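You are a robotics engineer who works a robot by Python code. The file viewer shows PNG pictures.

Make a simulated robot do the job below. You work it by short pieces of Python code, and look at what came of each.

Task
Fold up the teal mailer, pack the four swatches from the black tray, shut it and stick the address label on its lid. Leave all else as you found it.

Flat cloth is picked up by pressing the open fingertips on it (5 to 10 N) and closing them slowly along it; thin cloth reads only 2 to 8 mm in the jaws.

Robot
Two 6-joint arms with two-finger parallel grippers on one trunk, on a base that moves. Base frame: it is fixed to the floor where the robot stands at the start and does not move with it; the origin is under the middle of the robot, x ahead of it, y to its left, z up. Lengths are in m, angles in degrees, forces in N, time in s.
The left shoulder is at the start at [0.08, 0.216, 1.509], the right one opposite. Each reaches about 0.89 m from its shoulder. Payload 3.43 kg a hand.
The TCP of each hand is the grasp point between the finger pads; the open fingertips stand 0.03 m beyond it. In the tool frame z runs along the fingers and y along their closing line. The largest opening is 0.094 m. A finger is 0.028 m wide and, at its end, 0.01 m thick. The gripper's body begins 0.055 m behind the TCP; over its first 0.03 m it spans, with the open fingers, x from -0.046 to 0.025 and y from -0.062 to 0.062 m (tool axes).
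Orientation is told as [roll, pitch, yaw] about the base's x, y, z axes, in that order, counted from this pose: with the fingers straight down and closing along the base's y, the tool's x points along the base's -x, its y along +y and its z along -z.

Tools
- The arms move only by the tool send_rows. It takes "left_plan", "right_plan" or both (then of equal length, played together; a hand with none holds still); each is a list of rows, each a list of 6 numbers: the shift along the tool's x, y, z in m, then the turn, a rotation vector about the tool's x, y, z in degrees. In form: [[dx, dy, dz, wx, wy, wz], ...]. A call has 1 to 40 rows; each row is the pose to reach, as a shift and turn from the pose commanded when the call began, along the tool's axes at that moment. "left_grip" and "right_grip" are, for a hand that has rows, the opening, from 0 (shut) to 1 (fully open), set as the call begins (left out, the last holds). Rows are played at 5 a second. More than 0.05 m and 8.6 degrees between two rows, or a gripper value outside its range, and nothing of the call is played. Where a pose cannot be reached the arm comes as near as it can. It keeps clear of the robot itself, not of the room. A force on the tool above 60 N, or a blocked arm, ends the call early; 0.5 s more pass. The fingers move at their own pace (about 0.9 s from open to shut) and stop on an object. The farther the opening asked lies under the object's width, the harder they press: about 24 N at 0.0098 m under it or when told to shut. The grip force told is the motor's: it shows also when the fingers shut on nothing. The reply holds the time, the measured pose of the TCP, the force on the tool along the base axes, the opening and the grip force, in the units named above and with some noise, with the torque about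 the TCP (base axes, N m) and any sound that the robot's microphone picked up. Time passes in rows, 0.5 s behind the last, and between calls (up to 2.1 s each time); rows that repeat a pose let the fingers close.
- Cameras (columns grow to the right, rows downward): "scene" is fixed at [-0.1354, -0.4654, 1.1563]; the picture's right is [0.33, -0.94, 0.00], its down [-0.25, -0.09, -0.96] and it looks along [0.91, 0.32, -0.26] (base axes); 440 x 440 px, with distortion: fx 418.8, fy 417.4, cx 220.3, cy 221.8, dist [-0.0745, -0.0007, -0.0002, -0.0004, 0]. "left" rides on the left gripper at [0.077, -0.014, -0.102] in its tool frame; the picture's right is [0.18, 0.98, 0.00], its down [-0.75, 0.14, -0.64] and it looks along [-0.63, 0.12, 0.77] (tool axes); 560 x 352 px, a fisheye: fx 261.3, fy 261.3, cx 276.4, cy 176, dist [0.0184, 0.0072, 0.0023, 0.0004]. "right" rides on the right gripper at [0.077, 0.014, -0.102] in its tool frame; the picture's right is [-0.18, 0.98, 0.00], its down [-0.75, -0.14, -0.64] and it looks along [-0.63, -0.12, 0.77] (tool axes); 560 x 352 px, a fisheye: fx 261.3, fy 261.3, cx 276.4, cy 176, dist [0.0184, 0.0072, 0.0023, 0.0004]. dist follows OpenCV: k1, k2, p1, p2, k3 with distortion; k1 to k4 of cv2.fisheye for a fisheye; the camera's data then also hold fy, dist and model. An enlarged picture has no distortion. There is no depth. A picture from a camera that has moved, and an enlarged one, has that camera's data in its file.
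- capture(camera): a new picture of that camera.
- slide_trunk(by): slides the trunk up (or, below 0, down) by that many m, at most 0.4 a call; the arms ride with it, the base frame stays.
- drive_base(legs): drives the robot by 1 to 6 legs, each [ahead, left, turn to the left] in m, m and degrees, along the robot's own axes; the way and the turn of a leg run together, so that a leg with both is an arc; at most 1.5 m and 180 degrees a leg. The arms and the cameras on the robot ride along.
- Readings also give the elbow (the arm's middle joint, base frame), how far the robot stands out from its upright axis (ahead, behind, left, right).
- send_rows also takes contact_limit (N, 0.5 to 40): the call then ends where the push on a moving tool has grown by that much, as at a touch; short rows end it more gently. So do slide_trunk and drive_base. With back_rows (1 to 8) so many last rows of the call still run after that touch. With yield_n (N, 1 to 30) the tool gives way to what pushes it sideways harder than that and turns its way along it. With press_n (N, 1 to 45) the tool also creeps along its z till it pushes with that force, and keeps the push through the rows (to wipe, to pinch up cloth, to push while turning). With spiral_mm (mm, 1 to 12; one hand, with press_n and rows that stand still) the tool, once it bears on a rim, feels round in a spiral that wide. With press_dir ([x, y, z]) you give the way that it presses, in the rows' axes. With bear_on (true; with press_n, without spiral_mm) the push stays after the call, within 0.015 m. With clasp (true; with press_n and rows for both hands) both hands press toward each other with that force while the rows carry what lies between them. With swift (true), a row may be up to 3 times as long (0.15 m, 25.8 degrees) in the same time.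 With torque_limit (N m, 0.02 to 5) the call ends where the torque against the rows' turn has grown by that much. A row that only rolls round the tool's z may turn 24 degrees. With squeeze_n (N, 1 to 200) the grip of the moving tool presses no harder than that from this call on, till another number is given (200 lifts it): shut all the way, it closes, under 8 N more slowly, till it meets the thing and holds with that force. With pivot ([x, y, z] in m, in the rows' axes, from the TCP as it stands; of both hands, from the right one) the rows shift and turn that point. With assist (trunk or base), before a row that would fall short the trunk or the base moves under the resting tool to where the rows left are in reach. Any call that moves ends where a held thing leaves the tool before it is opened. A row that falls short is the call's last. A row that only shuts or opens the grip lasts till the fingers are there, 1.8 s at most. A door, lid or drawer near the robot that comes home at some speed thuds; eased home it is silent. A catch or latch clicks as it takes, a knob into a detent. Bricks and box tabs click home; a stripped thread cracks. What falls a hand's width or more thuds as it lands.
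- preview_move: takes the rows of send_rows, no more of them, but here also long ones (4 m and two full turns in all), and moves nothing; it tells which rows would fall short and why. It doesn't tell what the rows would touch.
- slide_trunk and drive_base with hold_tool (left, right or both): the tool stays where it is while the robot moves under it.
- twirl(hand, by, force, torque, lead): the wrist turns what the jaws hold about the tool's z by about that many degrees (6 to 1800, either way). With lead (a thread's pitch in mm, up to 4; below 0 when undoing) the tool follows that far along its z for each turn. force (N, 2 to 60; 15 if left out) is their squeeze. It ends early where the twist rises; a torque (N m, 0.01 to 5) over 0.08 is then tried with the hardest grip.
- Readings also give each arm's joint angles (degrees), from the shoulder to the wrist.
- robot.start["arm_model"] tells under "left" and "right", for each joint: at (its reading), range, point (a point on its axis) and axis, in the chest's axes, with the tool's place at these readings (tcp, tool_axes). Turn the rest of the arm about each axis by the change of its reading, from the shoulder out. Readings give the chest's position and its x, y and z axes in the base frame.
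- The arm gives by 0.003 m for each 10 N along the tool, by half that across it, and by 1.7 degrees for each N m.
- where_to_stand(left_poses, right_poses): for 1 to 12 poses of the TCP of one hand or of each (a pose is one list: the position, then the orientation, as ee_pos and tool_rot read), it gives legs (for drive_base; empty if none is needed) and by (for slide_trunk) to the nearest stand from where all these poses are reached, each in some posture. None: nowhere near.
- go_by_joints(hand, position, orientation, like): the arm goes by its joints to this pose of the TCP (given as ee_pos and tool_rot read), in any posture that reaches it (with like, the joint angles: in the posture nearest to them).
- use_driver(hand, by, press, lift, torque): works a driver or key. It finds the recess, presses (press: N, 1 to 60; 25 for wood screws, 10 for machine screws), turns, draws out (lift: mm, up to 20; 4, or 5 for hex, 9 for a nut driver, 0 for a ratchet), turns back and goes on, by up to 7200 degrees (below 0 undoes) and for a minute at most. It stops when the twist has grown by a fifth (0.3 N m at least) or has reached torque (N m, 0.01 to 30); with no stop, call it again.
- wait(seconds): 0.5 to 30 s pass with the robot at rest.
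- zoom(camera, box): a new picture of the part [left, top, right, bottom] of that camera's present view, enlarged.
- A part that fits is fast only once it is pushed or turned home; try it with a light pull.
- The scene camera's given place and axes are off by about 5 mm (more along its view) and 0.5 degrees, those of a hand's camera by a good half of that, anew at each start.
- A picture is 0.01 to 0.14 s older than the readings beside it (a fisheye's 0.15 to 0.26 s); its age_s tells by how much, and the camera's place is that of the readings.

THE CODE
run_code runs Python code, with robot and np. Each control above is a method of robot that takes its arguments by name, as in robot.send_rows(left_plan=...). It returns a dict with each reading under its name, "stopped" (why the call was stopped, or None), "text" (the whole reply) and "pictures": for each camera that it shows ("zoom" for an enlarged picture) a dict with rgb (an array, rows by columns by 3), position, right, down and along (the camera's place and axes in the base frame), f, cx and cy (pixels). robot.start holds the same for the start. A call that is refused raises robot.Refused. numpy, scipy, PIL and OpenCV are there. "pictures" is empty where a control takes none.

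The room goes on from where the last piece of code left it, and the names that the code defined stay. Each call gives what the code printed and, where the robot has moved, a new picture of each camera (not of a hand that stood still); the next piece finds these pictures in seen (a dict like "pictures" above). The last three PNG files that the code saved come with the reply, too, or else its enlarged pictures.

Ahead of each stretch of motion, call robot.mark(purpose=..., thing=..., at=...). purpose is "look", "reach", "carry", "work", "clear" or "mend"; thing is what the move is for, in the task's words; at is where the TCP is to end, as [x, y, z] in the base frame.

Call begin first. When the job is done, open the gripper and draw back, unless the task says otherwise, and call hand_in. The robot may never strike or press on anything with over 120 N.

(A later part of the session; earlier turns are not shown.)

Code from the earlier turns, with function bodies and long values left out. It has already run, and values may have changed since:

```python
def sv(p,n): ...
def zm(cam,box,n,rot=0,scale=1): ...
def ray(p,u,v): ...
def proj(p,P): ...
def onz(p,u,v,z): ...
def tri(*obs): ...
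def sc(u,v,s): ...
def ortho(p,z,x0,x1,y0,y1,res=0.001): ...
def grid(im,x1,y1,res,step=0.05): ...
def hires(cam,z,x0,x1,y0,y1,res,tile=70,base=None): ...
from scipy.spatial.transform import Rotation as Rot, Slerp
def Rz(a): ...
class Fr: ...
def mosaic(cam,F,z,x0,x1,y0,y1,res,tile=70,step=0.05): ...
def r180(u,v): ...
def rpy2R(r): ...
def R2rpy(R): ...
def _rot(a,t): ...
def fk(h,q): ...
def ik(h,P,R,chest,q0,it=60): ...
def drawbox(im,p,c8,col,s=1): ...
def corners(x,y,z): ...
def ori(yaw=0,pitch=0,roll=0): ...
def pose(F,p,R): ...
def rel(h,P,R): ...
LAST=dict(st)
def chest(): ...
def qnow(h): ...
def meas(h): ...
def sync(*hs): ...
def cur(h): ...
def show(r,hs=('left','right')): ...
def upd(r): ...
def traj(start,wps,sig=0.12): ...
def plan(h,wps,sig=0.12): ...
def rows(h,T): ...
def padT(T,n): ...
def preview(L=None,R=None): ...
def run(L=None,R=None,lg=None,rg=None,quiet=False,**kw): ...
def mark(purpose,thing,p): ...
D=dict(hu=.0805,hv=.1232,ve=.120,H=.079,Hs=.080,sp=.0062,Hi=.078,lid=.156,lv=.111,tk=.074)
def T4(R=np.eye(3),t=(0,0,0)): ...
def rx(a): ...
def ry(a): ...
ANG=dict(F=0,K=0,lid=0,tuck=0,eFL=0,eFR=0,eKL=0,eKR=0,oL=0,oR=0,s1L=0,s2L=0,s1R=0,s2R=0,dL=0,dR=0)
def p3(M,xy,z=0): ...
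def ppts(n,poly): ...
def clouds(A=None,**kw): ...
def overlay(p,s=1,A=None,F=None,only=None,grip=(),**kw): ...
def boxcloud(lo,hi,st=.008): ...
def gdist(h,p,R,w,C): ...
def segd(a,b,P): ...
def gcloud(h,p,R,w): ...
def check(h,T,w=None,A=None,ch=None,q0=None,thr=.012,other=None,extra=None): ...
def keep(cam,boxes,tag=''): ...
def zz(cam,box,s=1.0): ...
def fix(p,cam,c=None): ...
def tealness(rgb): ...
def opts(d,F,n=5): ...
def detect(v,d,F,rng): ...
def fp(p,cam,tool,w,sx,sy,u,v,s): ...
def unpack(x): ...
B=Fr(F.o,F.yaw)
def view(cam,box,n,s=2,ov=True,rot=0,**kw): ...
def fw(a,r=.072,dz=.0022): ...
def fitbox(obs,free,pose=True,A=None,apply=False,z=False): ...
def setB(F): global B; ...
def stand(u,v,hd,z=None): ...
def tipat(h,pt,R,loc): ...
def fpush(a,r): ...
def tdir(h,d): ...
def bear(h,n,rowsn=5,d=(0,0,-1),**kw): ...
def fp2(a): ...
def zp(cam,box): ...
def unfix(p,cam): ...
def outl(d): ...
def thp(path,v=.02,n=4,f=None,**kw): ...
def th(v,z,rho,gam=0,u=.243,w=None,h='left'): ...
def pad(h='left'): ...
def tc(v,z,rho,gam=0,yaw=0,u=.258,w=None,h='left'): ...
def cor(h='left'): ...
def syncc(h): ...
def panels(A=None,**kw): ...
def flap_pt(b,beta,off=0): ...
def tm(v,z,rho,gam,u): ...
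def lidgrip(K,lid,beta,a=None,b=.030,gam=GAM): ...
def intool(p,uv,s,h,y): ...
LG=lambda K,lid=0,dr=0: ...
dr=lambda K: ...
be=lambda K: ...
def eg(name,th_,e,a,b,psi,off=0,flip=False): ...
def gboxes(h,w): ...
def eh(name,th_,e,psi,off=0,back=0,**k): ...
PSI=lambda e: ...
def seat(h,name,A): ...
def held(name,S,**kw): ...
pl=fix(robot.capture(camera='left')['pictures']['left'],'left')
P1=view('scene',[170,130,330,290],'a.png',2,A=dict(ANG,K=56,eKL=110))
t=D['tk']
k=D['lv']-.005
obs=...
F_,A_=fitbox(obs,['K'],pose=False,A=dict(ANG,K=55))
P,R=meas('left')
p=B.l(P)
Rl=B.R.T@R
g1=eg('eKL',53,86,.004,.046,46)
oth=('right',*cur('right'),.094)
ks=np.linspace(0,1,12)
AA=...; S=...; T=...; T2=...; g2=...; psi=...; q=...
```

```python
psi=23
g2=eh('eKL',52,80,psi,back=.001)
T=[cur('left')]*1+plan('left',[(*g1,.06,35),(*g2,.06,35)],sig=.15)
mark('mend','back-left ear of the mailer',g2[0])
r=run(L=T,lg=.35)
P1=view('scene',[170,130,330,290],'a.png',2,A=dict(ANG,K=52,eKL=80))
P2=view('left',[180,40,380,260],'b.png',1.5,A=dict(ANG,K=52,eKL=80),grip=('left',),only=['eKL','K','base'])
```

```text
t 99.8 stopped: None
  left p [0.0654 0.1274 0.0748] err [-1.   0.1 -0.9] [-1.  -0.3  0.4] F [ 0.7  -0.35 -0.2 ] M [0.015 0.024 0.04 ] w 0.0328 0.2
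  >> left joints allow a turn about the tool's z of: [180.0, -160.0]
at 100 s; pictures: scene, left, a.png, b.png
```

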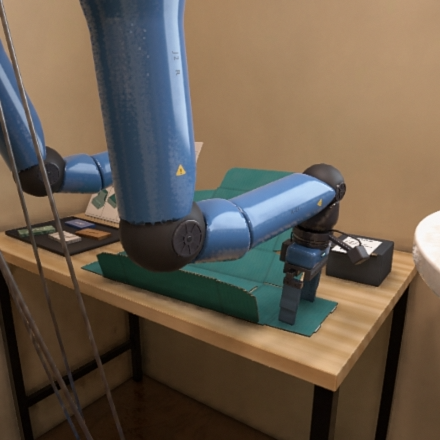

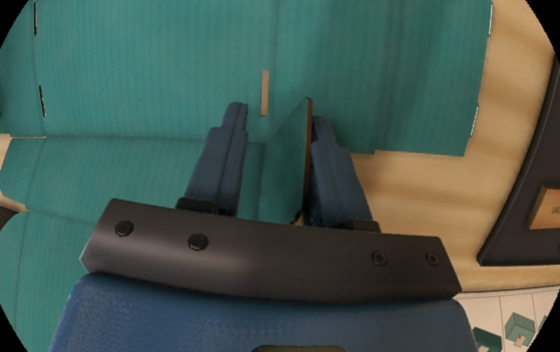

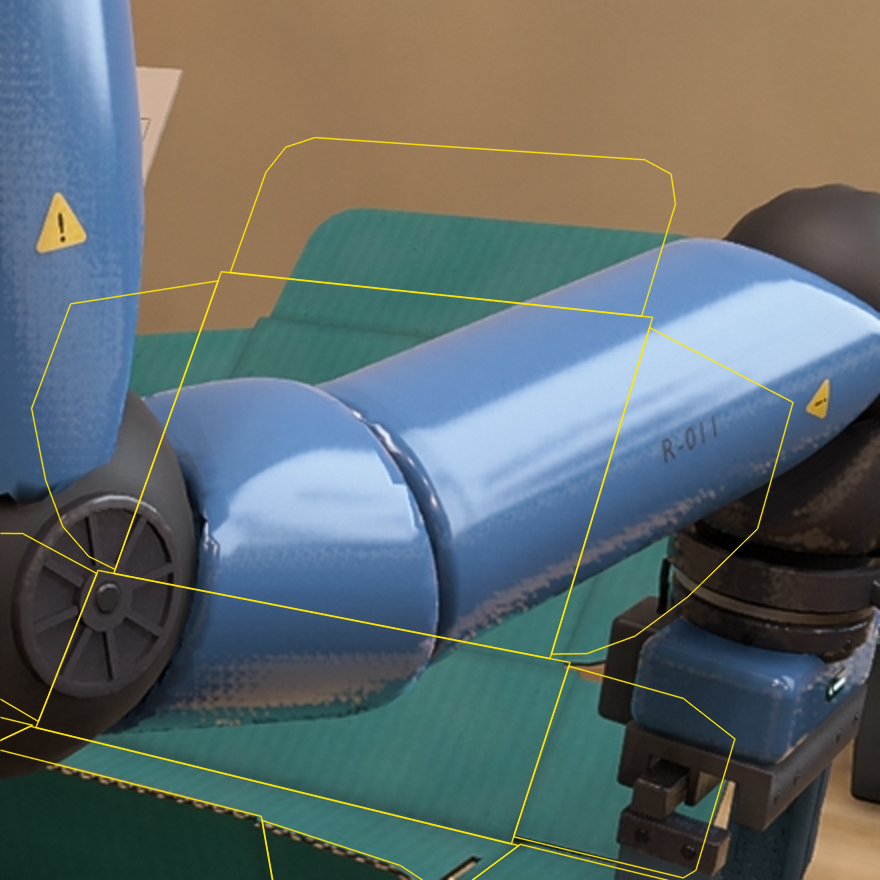

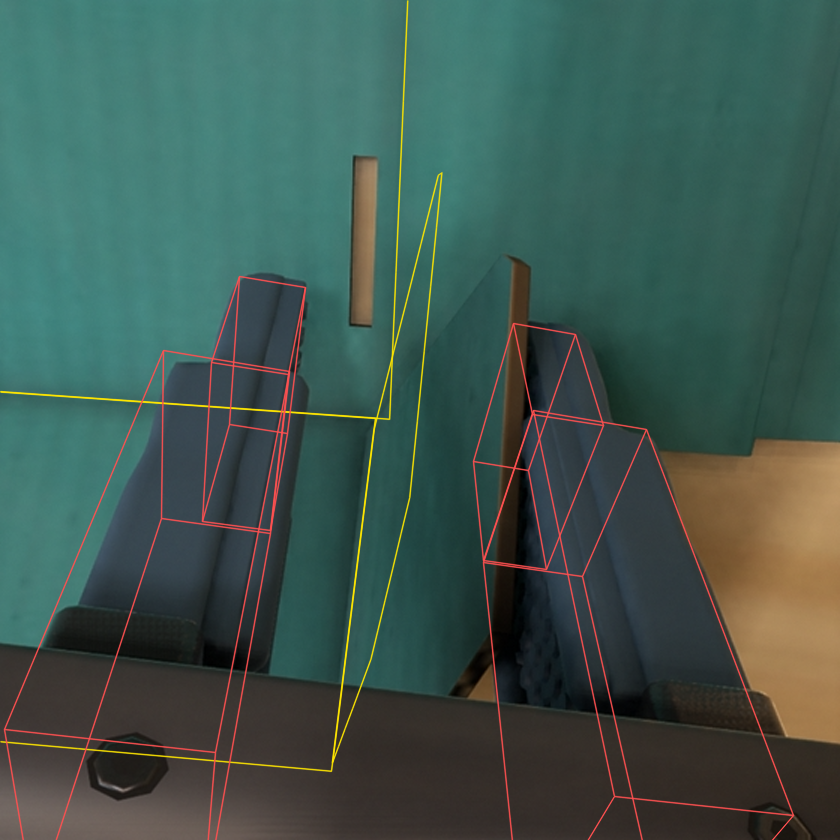

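```python
obs=[(P1,2,'tuck',((t,-.05),(t,.05)),(450,217)),(P1,2,'tuck',((t,-.05),(t,.05)),(620,231)),(P1,2,'tuck',((t,-.05),(t,.05)),(360,209)),
     (P1,2,'lid',((D['lid'],-.05),(D['lid'],.05)),(400,330)),(P1,2,'tuck',((0,k),(t,k)),(290,273)),
     (P2,1.5,'eKL',((.01,.0745,.0015),(.05,.0745,.0015)),(505,400)),(P2,1.5,'eKL',(.059,.0745,.0015),(494,640)),(P2,1.5,'eKL',(.0069,.0745,.0015),(511,263))]
F_,A_=fitbox(obs,['K','lid','eKL'],pose=False,A=dict(ANG,K=45,eKL=70))
P,R=meas('left');p=B.l(P);Rl=B.R.T@R
M=panels(A_)['eKL'][0]; S=np.linalg.inv(M)@T4(Rl,p)
print('TCP in ear',S[:3,3].round(4),'z',S[:3,2].round(2),'y',S[:3,1].round(2),'tip',(S@[0,0,.03,1])[:3].round(4))
sv(overlay(P2,1.5,A=A_,only=['eKL','K','base']),'b.png')
```

```text
shift [0. 0.] yaw 0.0 {'K': np.float64(42.2), 'lid': np.float64(1.6), 'eKL': np.float64(70.1)} res [-1.  -0.8 -0.9  3.4 -0.7  0.  -0.3 -1.   0.3  0.4]
TCP in ear [0.0393 0.0629 0.0123] z [-0.84 -0.54 -0.1 ] y [ 0.01  0.17 -0.99] tip [0.0142 0.0468 0.0092]
at 100 s; pictures: b.png
```

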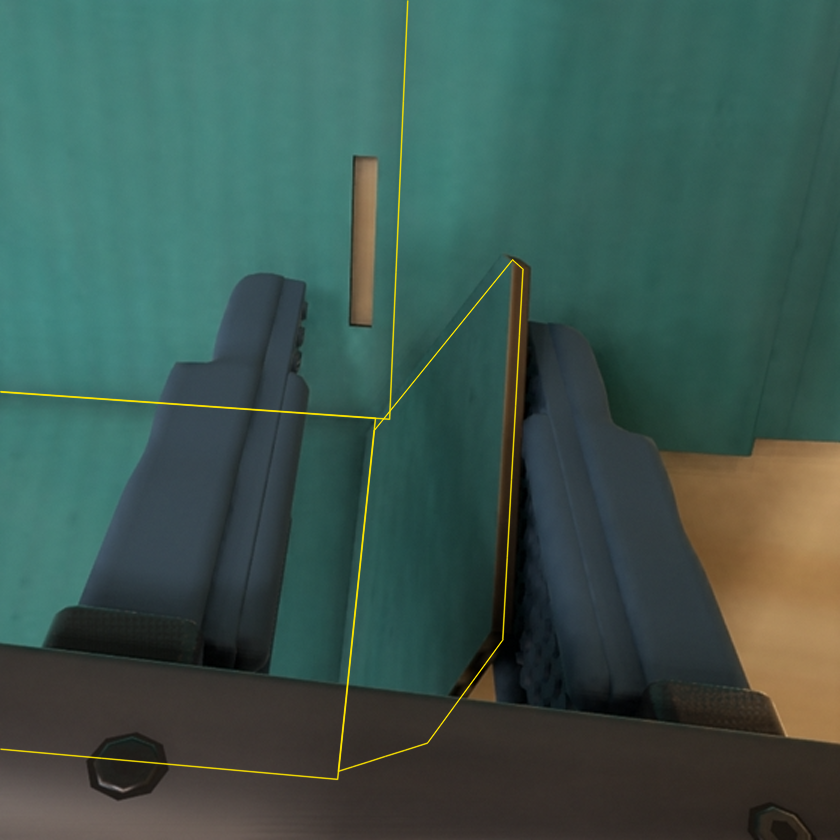

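```python
ANG.update(A_)
for K_,e_,psi in ((42,68,33),(42,68,30),(42,68,27),(42,68,24),(46,66,27),(46,66,24)):
    g=eh('eKL',K_,e_,psi); q,e=ik('left',B.w(g[0]),B.R@g[1],chest(),qnow('left')); print(K_,e_,psi,g[0].round(4),q.round(),round(e,4))
print(qnow('left'))
```

```text
42 68 33 [0.0819 0.1382 0.0732] [  -7.   18.   80.   16. -112.   -4.] 0.0001
42 68 30 [0.0817 0.1383 0.0733] [  -7.   20.   77.   15. -114.   -4.] 0.0001
42 68 27 [0.0815 0.1384 0.0734] [  -8.   21.   74.   15. -115.   -4.] 0.0045
42 68 24 [0.0812 0.1385 0.0735] [  -8.   23.   71.   15. -115.   -4.] 0.0136
46 66 27 [0.077  0.1402 0.0729] [  -7.   18.   79.   15. -114.   -6.] 0.0001
46 66 24 [0.0767 0.1403 0.0729] [  -8.   20.   76.   14. -115.   -7.] 0.0049
[ -12.    15.4   85.3    9.1 -113.9    8.4]
at 100 s; pictures: none, as the robot has not moved
```

```python
g2=eh('eKL',45,66,28.5)
T=plan('left',[(*g2,.04,25)],sig=.1)
check('left',T,w=.033,A=dict(ANG,K=44,eKL=68),other=oth)
mark('mend','back-left ear of the mailer',g2[0])
r=run(L=T)
P1=view('scene',[170,130,330,290],'a.png',2,A=dict(ANG))
P2=view('left',[180,40,380,260],'b.png',1.5,A=dict(ANG),only=['eKL','K','base'])
```

```text
left 5 rows; ik err 0.0001 qmin [ -12.   16.   80.    9. -114.   -6.] qmax [  -7.   18.   84.   15. -114.    7.] maxstep 4.0
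   near: eKL/fin+1 1@0, eKL/tip+1 2@0
t 101.2 stopped: None
  left p [0.0776 0.1401 0.0724] err [-0.8  0.  -0.4] [-0.8 -0.1  0.3] F [ 0.41 -0.42  0.4 ] M [ 0.024 -0.015  0.04 ] w 0.0328 0.0
  >> left joints allow a turn about the tool's z of: [160.0, -170.0]
at 101 s; pictures: scene, left, a.png, b.png
```

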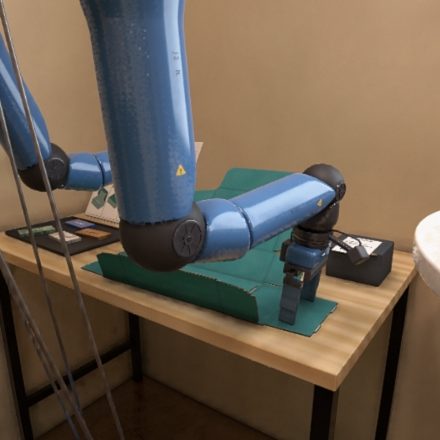

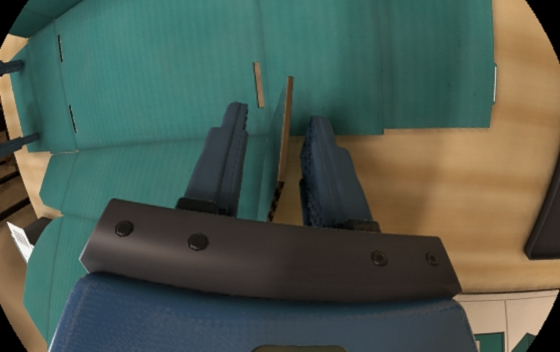

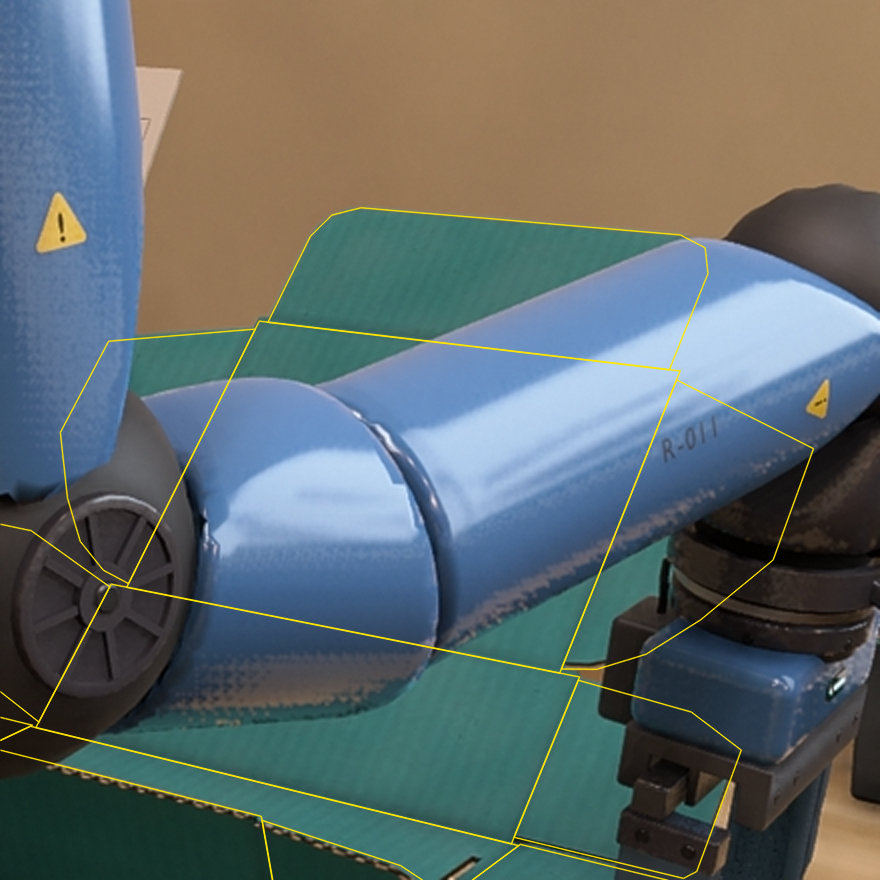

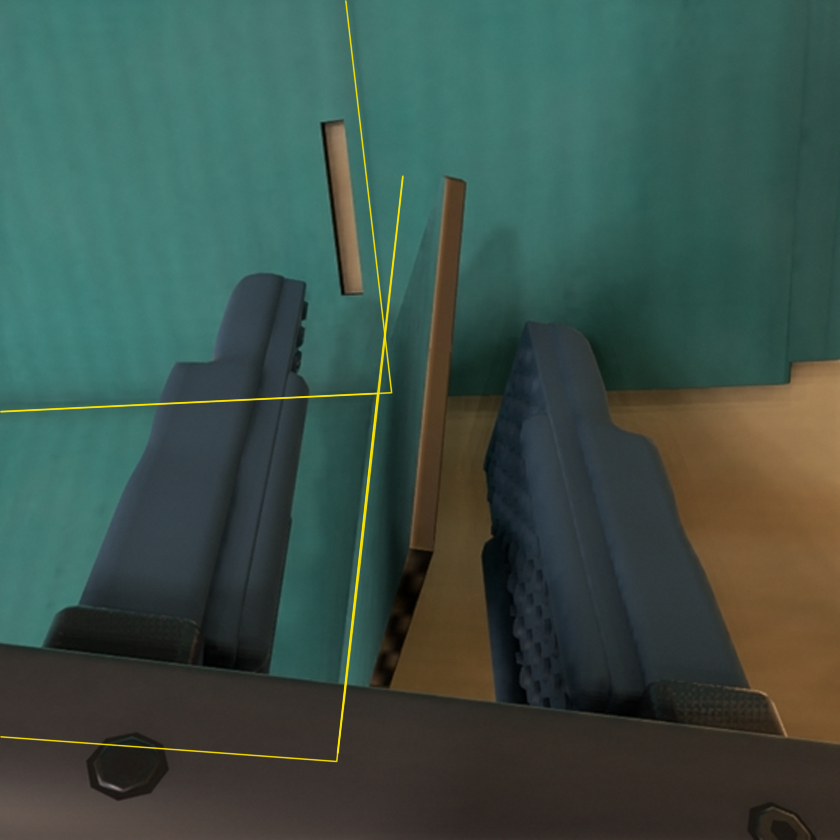

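```python
ANG.update(K=42.2,eKL=66)
sync('left')
S0=seat('left','eKL',ANG); print('TCP in ear',S0[:3,3].round(4),'z',S0[:3,2].round(2),'y',S0[:3,1].round(2))
pc=(S0@[0,0,-.007,1])[:3]
def pivS(S,pc,ang): return T4(t=pc)@T4(Rz(ang))@T4(t=-pc)@S
S1=pivS(S0,pc,-9.5); S1[2,3]=0; print('TCP in ear',S1[:3,3].round(4),'z',S1[:3,2].round(2))
def sm(x): x=np.clip(x,0,1); return x*x*(3-2*x)
N=14; ks=sm(np.arange(1,N+1)/N)*.7+.3*np.arange(1,N+1)/N
AA=[dict(ANG,K=42.2+(90.5-42.2)*s,eKL=66+44*min(1,s*1.15)) for s in ks]
T2=[held('eKL',pivS(S0,pc,-9.5*sm((s-.15)/.7)),K=a['K'],eKL=a['eKL']) for a,s in zip(AA,ks)]
q=check('left',T2,w=.007,A=lambda i:AA[i],other=oth,thr=.02)
mark('work','back wall of the mailer',T2[-1][0])
r=run(L=[cur('left')],lg=0,squeeze_n=10)
if .004<LAST['left_gripper_width']<.009:
    r=run(L=T2,squeeze_n=10)
    ANG.update(AA[-1])
P1=view('scene',[150,100,350,330],'a.png',2,A=dict(ANG))
P2=view('left',[130,0,430,300],'b.png',1.5,A=dict(ANG),only=['eKL','K','base','F'])
```

```text
TCP in ear [0.0467 0.058  0.0011] z [-0.85 -0.52 -0.  ] y [ 0.01 -0.01 -1.  ]
TCP in ear [0.0462 0.059  0.    ] z [-0.93 -0.37 -0.  ]
left 14 rows; ik err 0.0000 qmin [ -33.   -5.   82.  -18. -113.   -5.] qmax [ -8.  17. 103.  15. -86.  53.] maxstep 7.0
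   near: eKL/fin+1 2@0, eKL/tip+1 2@8, eKL/tip-1 4@9, eKL/fin-1 4@6, F/cam 10@13, base/tip-1 13@13, base/tip+1 13@13, desk/tip-1 14@13, desk/tip+1 14@13, oL/tip+1 17@13
t 103.5 stopped: None
  left p [0.0779 0.1398 0.0715] err [ 0.3 -0.3 -0.9] [-0.1  0.1 -0.1] F [-0.85 -1.64 -0.4 ] M [-0.068  0.025 -0.05 ] w 0.0067 20.1
  >> left joints allow a turn about the tool's z of: [160.0, -170.0]
t 106.5 stopped: None
  left p [0.023  0.0965 0.0482] err [-0.3  0.2  1. ] [ 0.2 -0.4  0.2] F [1.51 2.31 4.4 ] M [ 0.247 -0.219  0.05 ] w 0.0067 20.5
  >> left joints allow a turn about the tool's z of: [220.0, -110.0]
at 107 s; pictures: scene, left, a.png, b.png
```

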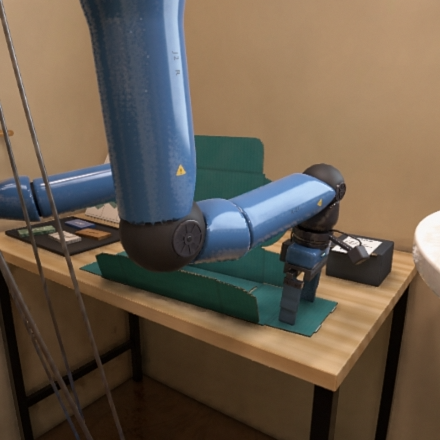

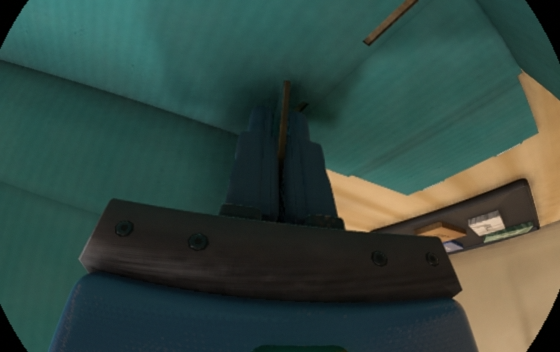

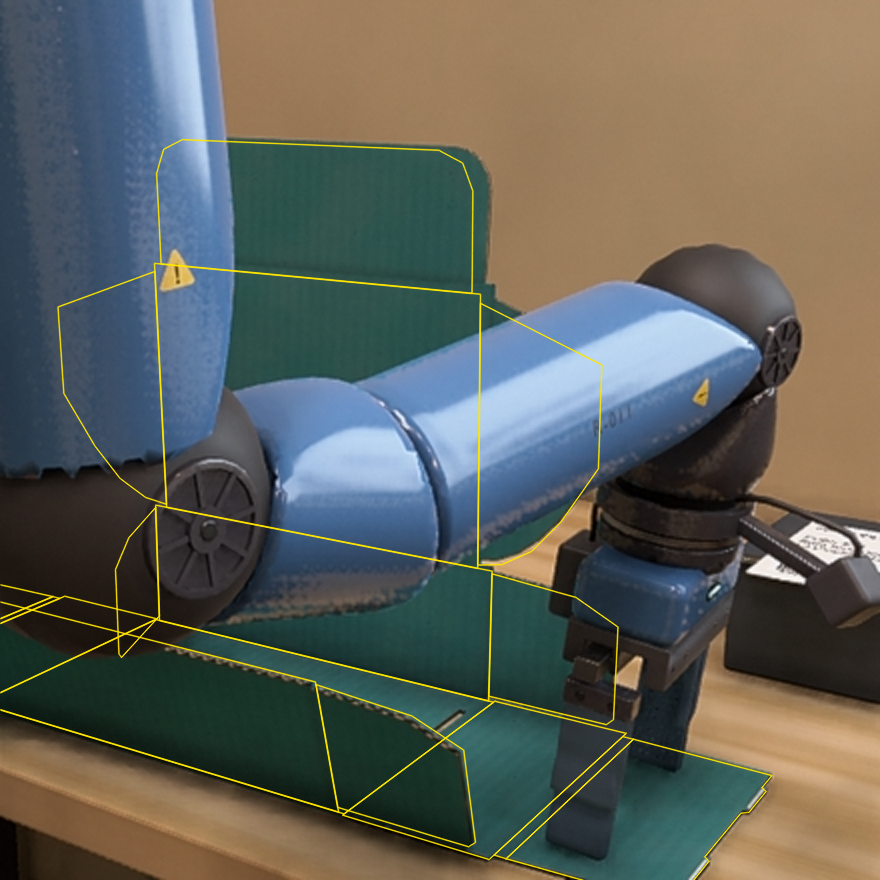

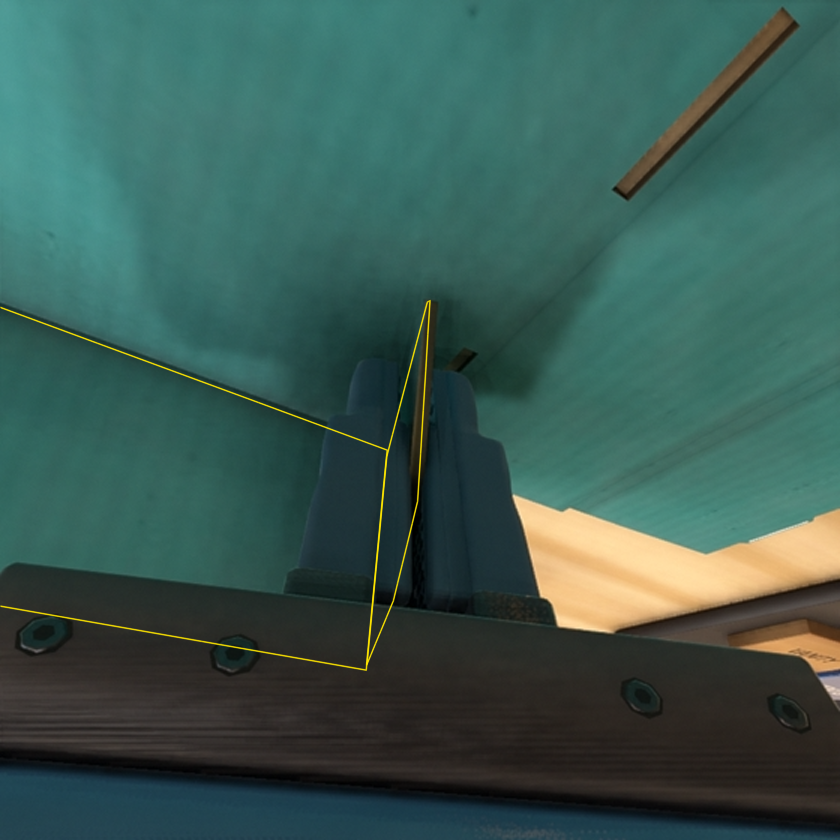

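```python
mark('work','back wall of the mailer',cur('left')[0])
r=bear('left',12,5,squeeze_n=200)
P1=view('scene',[150,100,350,330],'a.png',2,A=dict(ANG))
pr=fix(robot.capture(camera='right')['pictures']['right'],'right'); sv(overlay(pr,2),'c.png')
```

```text
t 107.9 stopped: None
  left p [0.0212 0.0982 0.0455] err [-2.1  1.8 -1.7] [ 0.2 -0.9  0.5] F [-4.27  1.97 10.5 ] M [ 0.035 -0.279  0.16 ] w 0.0067 20.2
  >> left joints allow a turn about the tool's z of: [220.0, -110.0]
at 108 s; pictures: scene, a.png, c.png
```

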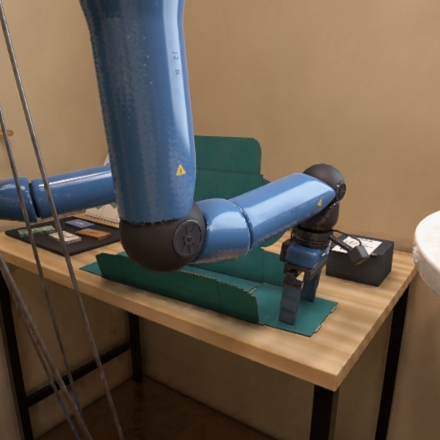

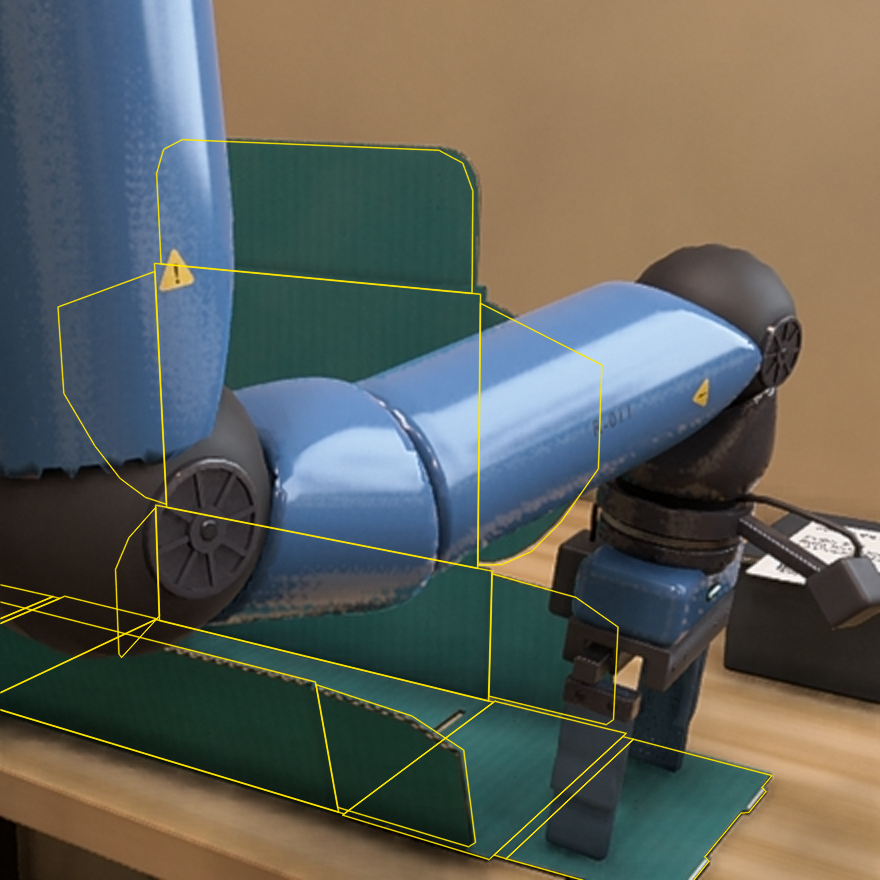

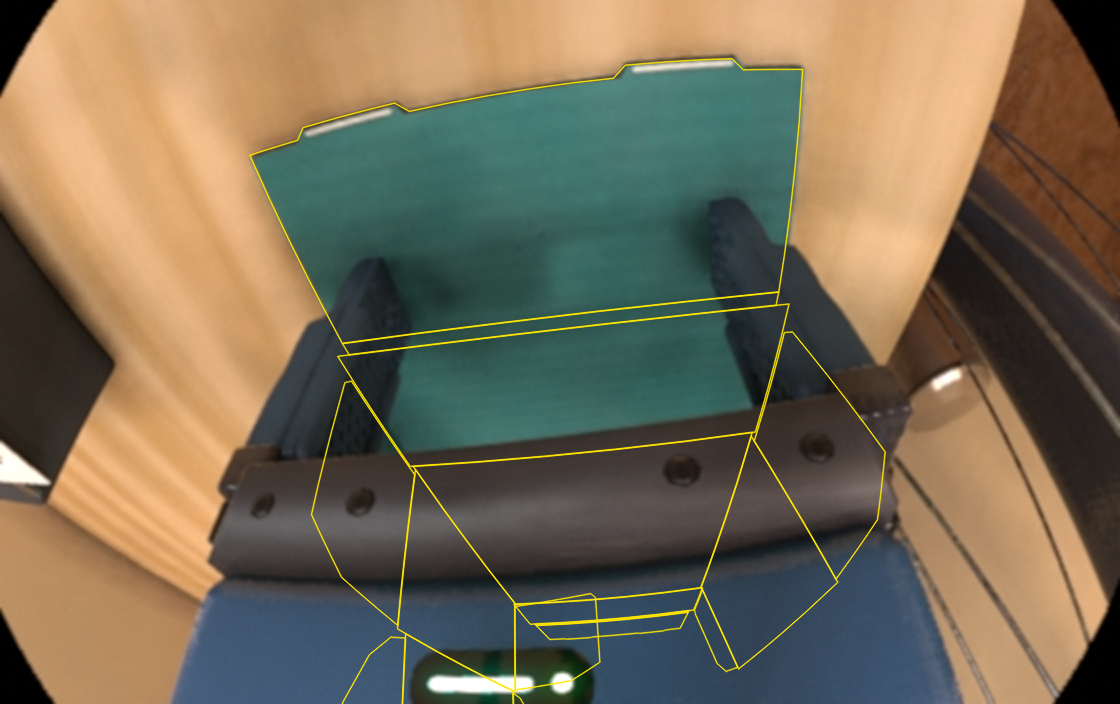

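```python
ANG.update(K=91.2,lid=0.,eKL=109)
othL=('left',B.l(meas('left')[0]),B.R.T@meas('left')[1],.007)
def ep(name,th_,e,psi,pa=.052,pb=.060,zc=-.004,off=0,flip=False):
    "jaws square to an ear with the tool point z=zc at (pa,pb)"
    c_,s_=np.cos(np.radians(psi)),np.sin(np.radians(psi)); d=.03-zc
    return eg(name,th_,e,pa-d*c_,pb-d*s_,psi,off,flip)
sync('right'); p0,R0r=cur('right')
W0=(p0+[0.003,0,.012],R0r,.05)
W1=ep('eKR',91.2,0,28,pa=.054,pb=.118); W2=ep('eKR',91.2,0,36,pa=.052,pb=.063)
Ta=plan('right',[W0,(*W1,.11,40),(*W2,.07,30)],sig=.14)
q=check('right',Ta,w=.03,other=othL,thr=.02)
check('right',Ta[:5],w=.094,other=othL,thr=.02)
N=24; s=np.arange(1,N+1)/N; es=134*(sm(s)*.5+.5*s)
es=np.r_[es,134,129,122,117.5]
psis=np.interp(es,[0,20,105,134],[36,36,10,8]); psis[N:]=8
Tb=[ep('eKR',91.2,e,ps,pa=.052,pb=np.interp(ps,[8,36],[.058,.063])) for e,ps in zip(es,psis)]
q=check('right',Tb,w=.0095,A=lambda i:dict(ANG,eKR=es[i]),q0=q,other=othL,thr=.025)
print(max(np.degrees(Rot.from_matrix(a[1]@b[1].T).magnitude()) for a,b in zip(Tb[1:],Tb[:-1])))
preview(R=Ta+Tb)
```

```text
right 11 rows; ik err 0.0000 qmin [  12.   -2.   81.    7. -103. -106.] qmax [  18.   12.  101.   35. -100. -103.] maxstep 6.0
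   near: iR/tip+1 3@0, iR/tip-1 4@0, desk/tip-1 5@0, desk/tip+1 5@0, dR/boss 9@10, sR/tip-1 12@0, sR/tip+1 13@0, eKR/tip-1 15@6, eKR/fin-1 15@7, eKR/tip+1 15@10, eKR/fin+1 15@9, oR/tip+1 16@9, oR/tip-1 17@0
right 5 rows; ik err 0.0000 qmin [  12.   -2.   88.    7. -103. -106.] qmax [  17.    9.  101.   22. -101. -105.] maxstep 6.0
   near: iR/tip+1 3@0, iR/tip-1 3@0, desk/tip+1 5@0, desk/tip-1 5@0, sR/tip-1 11@0, sR/tip+1 14@0, oR/tip-1 16@0, eKR/tip-1 19@3, oR/tip+1 20@0
right 28 rows; ik err 0.0001 qmin [ -21.  -11.   83.   -8.  -99. -100.] qmax [ 16.  10. 110.  36. -77.  62.] maxstep 11.0
   near: lid/body -2@23, lid/body2 -0@23, lid/boss -0@23, lid/wrist 1@23, other/cam 1@23, eKR/tip+1 5@12, eKR/fin+1 5@9, eKR/fin-1 5@6, eKR/tip-1 5@10, tuck/wrist 6@23, dR/boss 9@0, oR/tip+1 14@12, base/tip+1 14@12, oR/tip-1 14@12, base/tip-1 14@15, desk/tip+1 16@12, desk/tip-1 16@13, K/fin+1 17@23, tuck/fore 17@23, eFR/cam 17@11, K/tip+1 19@23, lid/fin+1 20@23, lid/fore 20@23, F/cam 22@13
7.287845432478146
preview 39 every row is in reach
at 108 s; pictures: scene
```

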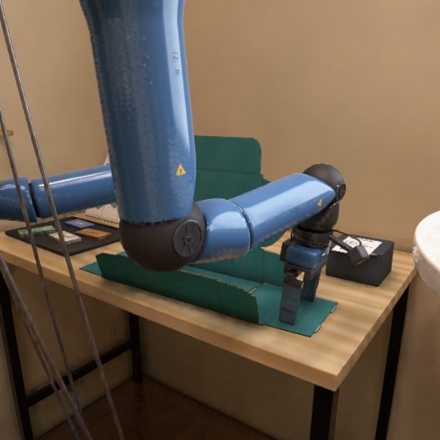

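```python
def fork(name,th_,e,eh_,psi,w,pa=.052,pb=.062,flip=False):
    "trailing finger just touches the ear's outer face; the hand is turned as for eh_"
    _,R=ep(name,th_,eh_,psi,flip=flip); M=panels(ANG,**{name[1]:th_,name:e})[name][0]
    s=-1 if name[1]=='F' else 1; g=1 if name[2]=='L' else -1
    n=M[:3,2]; sy=-np.sign(R[:,1]@n)
    p=p3(M,np.array([[s*pa,g*pb]]),-.0015)[0]-R@[0,sy*(w/2-.002),-.004]
    pts=np.array([[x,sy*w/2,.03] for x in (-.0135,.0135)]+[[x,sy*(w/2-.002),z] for x in (-.014,.014) for z in (.004,-.018)])
    d=((pts@R.T+p-M[:3,3])@n).max()+.0015
    return p-n*d,R
wf=.031
N=22; s=np.arange(1,N+1)/N; es=133*(sm(s)*.5+.5*s); es=np.r_[es,132,125,119,117]
ehs=np.where(np.arange(len(es))<N,es-38*sm((es-30)/103)**1.3,95); ehs=np.maximum.accumulate(ehs)
psis=np.interp(es,[0,20,105,134],[36,36,15,14]); psis[N:]=14
Tb=[fork('eKR',91.2,e,h_,ps,wf,pb=np.interp(ps,[14,36],[.061,.063])) for e,h_,ps in zip(es,ehs,psis)]
W1=ep('eKR',91.2,0,28,pa=.054,pb=.118); W2=ep('eKR',91.2,0,36,pa=.052,pb=.063,off=.003)
Ta=plan('right',[W0,(*W1,.11,40),(*W2,.07,30)],sig=.14)
q=check('right',Ta,w=wf,other=othL,thr=.012)
q=check('right',Tb,w=wf,A=lambda i:dict(ANG,eKR=es[i]),q0=q,other=othL,thr=.025)
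print(np.c_[es,ehs,psis,[t_[0] for t_ in Tb]].round(3)[::2])
print(max(np.degrees(Rot.from_matrix(a[1]@b[1].T).magnitude()) for a,b in zip(Tb[1:],Tb[:-1])))
preview(R=Ta+Tb)
```

```text
right 11 rows; ik err 0.0000 qmin [  12.   -2.   81.    7. -103. -106.] qmax [  18.   12.  101.   35. -101. -103.] maxstep 6.0
   near: iR/tip+1 3@0, iR/tip-1 4@0, desk/tip-1 5@0, desk/tip+1 5@0, dR/boss 9@10, sR/tip-1 12@0
right 26 rows; ik err 0.0001 qmin [ -22.  -13.   85.   -6. -100. -100.] qmax [ 16.   8. 111.  36. -76.  24.] maxstep 9.0
   near: eKR/tip-1 2@14, eKR/fin-1 3@4, dR/boss 9@0, eKR/tip+1 10@21, eKR/fin+1 10@21, base/tip+1 14@13, oR/tip+1 14@10, oR/tip-1 14@14, base/tip-1 14@15, eFR/cam 15@10, desk/tip+1 15@13, desk/tip-1 16@13, lid/boss 18@21, F/cam 23@13
[[ 3.42200e+00  3.42200e+00  3.60000e+01  6.20000e-02 -1.77000e-01
   5.00000e-02]
 [ 1.24410e+01  1.24410e+01  3.60000e+01  5.30000e-02 -1.74000e-01
   5.00000e-02]
 [ 2.38570e+01  2.38570e+01  3.50470e+01  4.20000e-02 -1.68000e-01
   4.90000e-02]
 [ 3.70720e+01  3.69310e+01  3.17820e+01  3.20000e-02 -1.59000e-01
   4.90000e-02]
 [ 5.14860e+01  4.92690e+01  2.82210e+01  2.30000e-02 -1.47000e-01
   4.90000e-02]
 [ 6.65000e+01  5.89760e+01  2.45120e+01  1.70000e-02 -1.33000e-01
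   4.90000e-02]
 [ 8.15140e+01  6.60730e+01  2.08020e+01  1.40000e-02 -1.20000e-01
   4.80000e-02]
 [ 9.59280e+01  7.18220e+01  1.72410e+01  1.30000e-02 -1.07000e-01
   4.80000e-02]
 [ 1.09143e+02  7.77240e+01  1.48570e+01  1.50000e-02 -9.50000e-02
   4.80000e-02]
 [ 1.20559e+02  8.45350e+01  1.44630e+01  1.90000e-02 -8.40000e-02
   4.80000e-02]
 [ 1.29578e+02  9.17370e+01  1.41520e+01  2.40000e-02 -7.50000e-02
   4.80000e-02]
 [ 1.32000e+02  9.50000e+01  1.40000e+01  2.60000e-02 -7.30000e-02
   4.90000e-02]
 [ 1.19000e+02  9.50000e+01  1.40000e+01  2.30000e-02 -8.20000e-02
   4.80000e-02]]
6.862249349650371
preview 37 every row is in reach
at 108 s; pictures: scene
```

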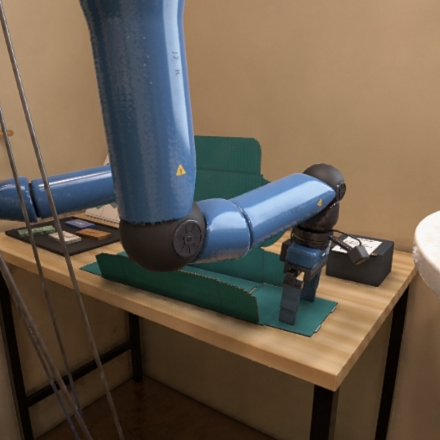

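```python
np.set_printoptions(suppress=True,linewidth=160)
mark('reach','back-right ear of the mailer',Ta[-1][0])
r=run(R=Ta,rg=.33)
show(r,('left',))
pr=fix(r['pictures']['right'],'right'); sv(overlay(pr,2,grip=()),'c.png')
P1=view('scene',[130,100,400,370],'a.png',2,A=dict(ANG))
```

```text
t 111.1 stopped: None
  right p [ 0.0729 -0.1802  0.0386] err [ -1.9  -2.  -11.6] [ 0.8  0.2 -0.5] F [ 0.1   0.02 -0.3 ] M [ 0.002 -0.01   0.   ] w 0.0315 0.1
  >> right joints allow a turn about the tool's z of: [270.0, -60.0]
t 111.1 stopped: None
  left p [0.0238 0.0955 0.0444] err [ 2.6 -2.7 -1.1] [-0.4  0.3 -0.1] F [-3.35  1.98 12.2 ] M [-0.126 -0.205  0.12 ] w 0.0067 20.5
  >> right joints allow a turn about the tool's z of: [270.0, -60.0]
Traceback (most recent call last):
  File "code83", line 5, in <module>
    pr=fix(r['pictures']['right'],'right'); sv(overlay(pr,2,grip=()),'c.png')
           ~~~~~~~~~~~~~^^^^^^^^^
KeyError: 'right'
at 111 s; pictures: scene, right
```

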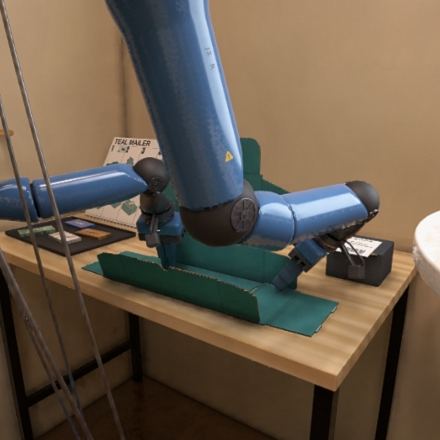

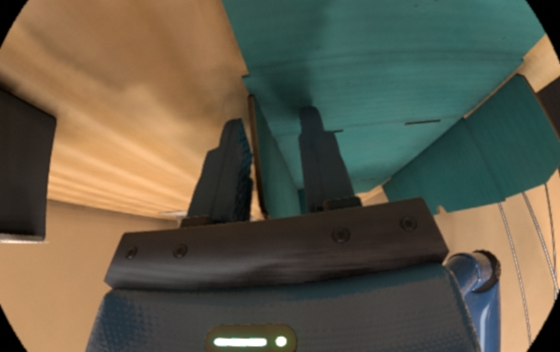

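```python
sync('right')
pr=fix(robot.capture(camera='right')['pictures']['right'],'right'); sv(overlay(pr,2),'c.png')
P1=view('scene',[70,200,230,360],'a.png',2.5,A=dict(ANG))
P2=view('scene',[210,200,370,360],'b.png',2.5,A=dict(ANG))
```

```text
at 111 s; pictures: c.png, a.png, b.png
```

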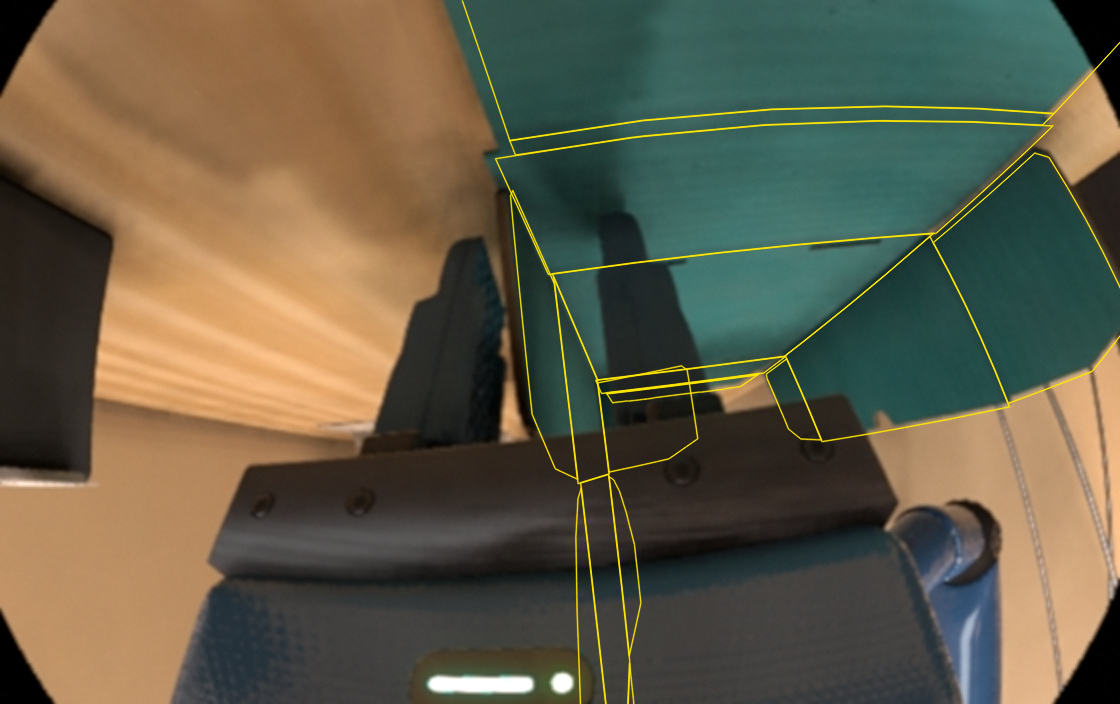

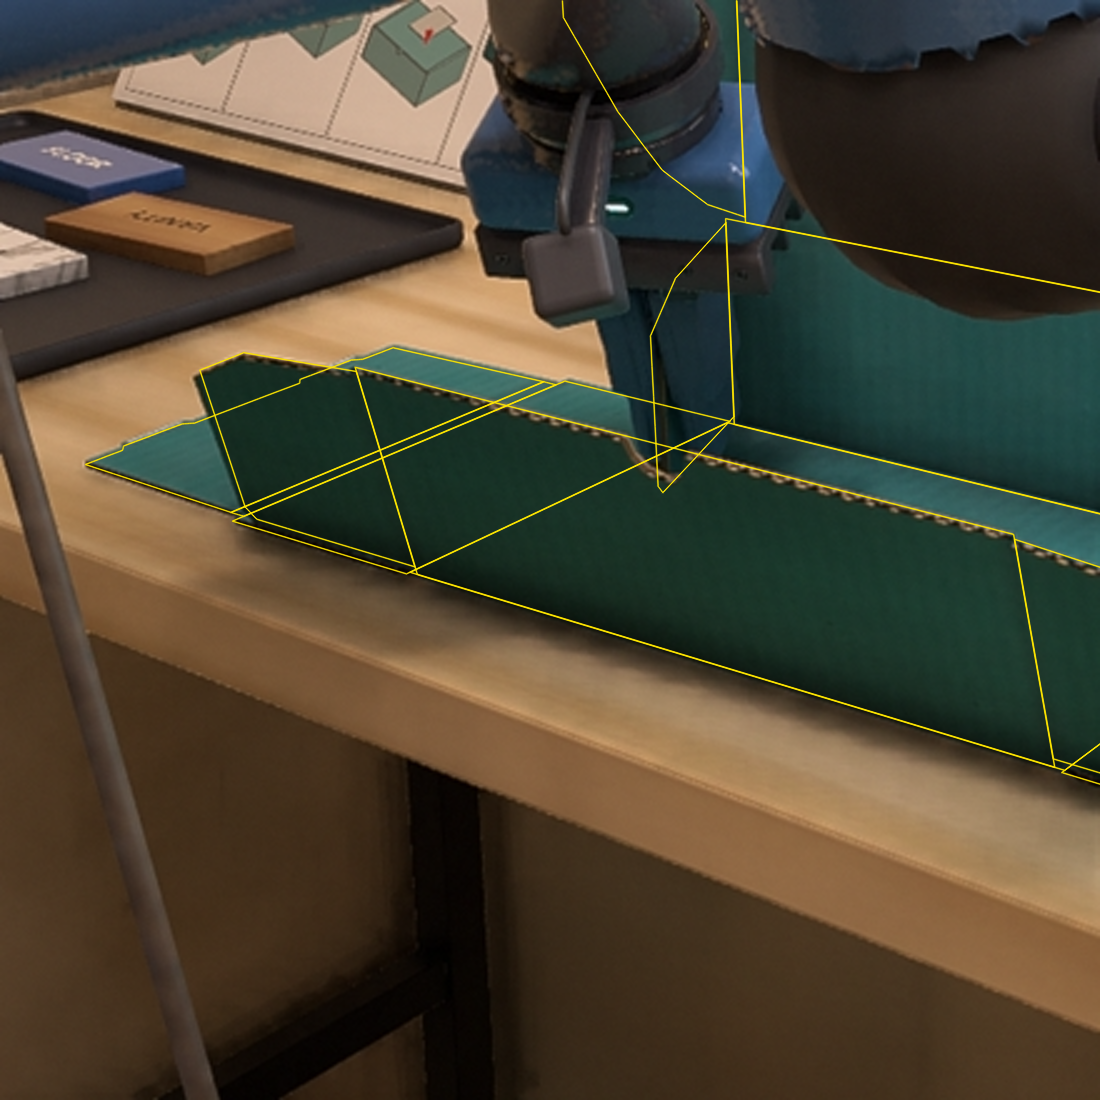

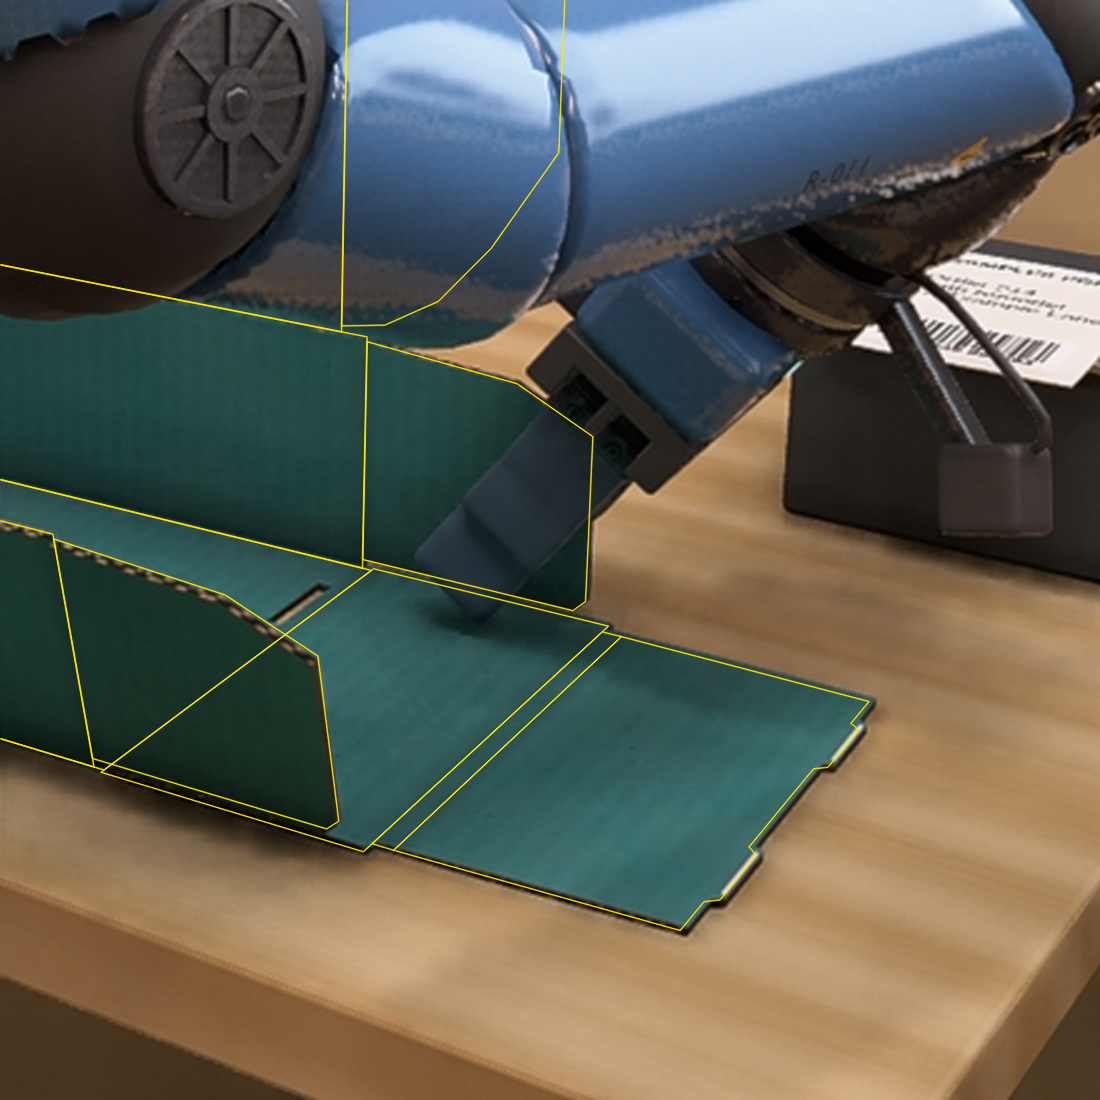

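```python
k2=D['iw'];Hh=D['Hi'];kk=D['hu']+.0015
obs=[(P2,2.5,'iR',(-k2,-Hh),(685,933)),(P2,2.5,'iR',(k2,-Hh),(874,702)),(P1,2.5,'iL',(-k2,Hh),(85,465)),(P1,2.5,'iL',(k2,Hh),(393,347)),
     (pr,2,'oR',(kk,-D['Hs']),(484,152)),(pr,2,'oR',(-kk,-D['Hs']),(1049,123)),(P2,2.5,'eFR',(-.0598,-.0745),(317,659)),(P1,2.5,'eFL',(-.0598,.0745),(195,378))]
F_,A_=fitbox(obs,['F'],apply=True)
othL=('left',B.l(meas('left')[0]),B.R.T@meas('left')[1],.007)
Tb=[fork('eKR',91.2,e,h_,ps,wf,pb=np.interp(ps,[14,36],[.061,.063])) for e,h_,ps in zip(es,ehs,psis)]
p0=cur('right')[0]; d0=p0-fork('eKR',91.2,0,0,36,wf,pb=.063)[0]; print(d0)
Tb=[(p+d0*[0,1,1]*(1-sm((i+1)/6)),R) for i,(p,R) in enumerate(Tb)]
q=check('right',Tb,w=wf,A=lambda i:dict(ANG,eKR=es[i]),other=othL,thr=.012)
mark('work','back-right ear of the mailer',Tb[-1][0])
r=run(R=Tb); show(r,('left',))
ANG['eKR']=117
pr=fix(robot.capture(camera='right')['pictures']['right'],'right'); sv(overlay(pr,2),'c.png')
P1=view('scene',[130,150,370,370],'a.png',2,A=dict(ANG))
```

```text
shift [ 0.6 -1. ] yaw 0.19 {'F': np.float64(71.8)} res [ 0.5 -1.  -0.3 -0.6  0.5  0.   0.2  0.3  1.2  1.2  0.6  0.1  0.4  0.9 -0.  -0.7]
[ 0.00589489 -0.00123146 -0.0113721 ]
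right 26 rows; ik err 0.0001 qmin [ -21.  -13.   83.   -6.  -99. -102.] qmax [ 16.   8. 111.  36. -76.  24.] maxstep 9.0
   near: eKR/tip-1 2@14, eKR/fin-1 3@0, oR/tip+1 5@0, oR/tip-1 6@0, desk/tip+1 7@0, desk/tip-1 8@0, eKR/tip+1 10@21, eKR/fin+1 10@21
t 116.6 stopped: None
  right p [ 0.0229 -0.0818  0.0499] err [0.8 1.4 1.5] [ 0.1 -0.3  0.3] F [-0.55 -0.74 -0.4 ] M [ 0.013  0.034 -0.04 ] w 0.0316 0.2
  >> right joints allow a turn about the tool's z of: [150.0, -190.0]
t 116.6 stopped: None
  left p [0.0242 0.0972 0.0437] err [ 3.2 -1.9 -1.8] [-0.5  0.6  0.4] F [-1.67  4.54 11.3 ] M [-0.248 -0.037  0.28 ] w 0.0068 21.2
  >> right joints allow a turn about the tool's z of: [150.0, -190.0]
at 117 s; pictures: scene, right, c.png, a.png
```

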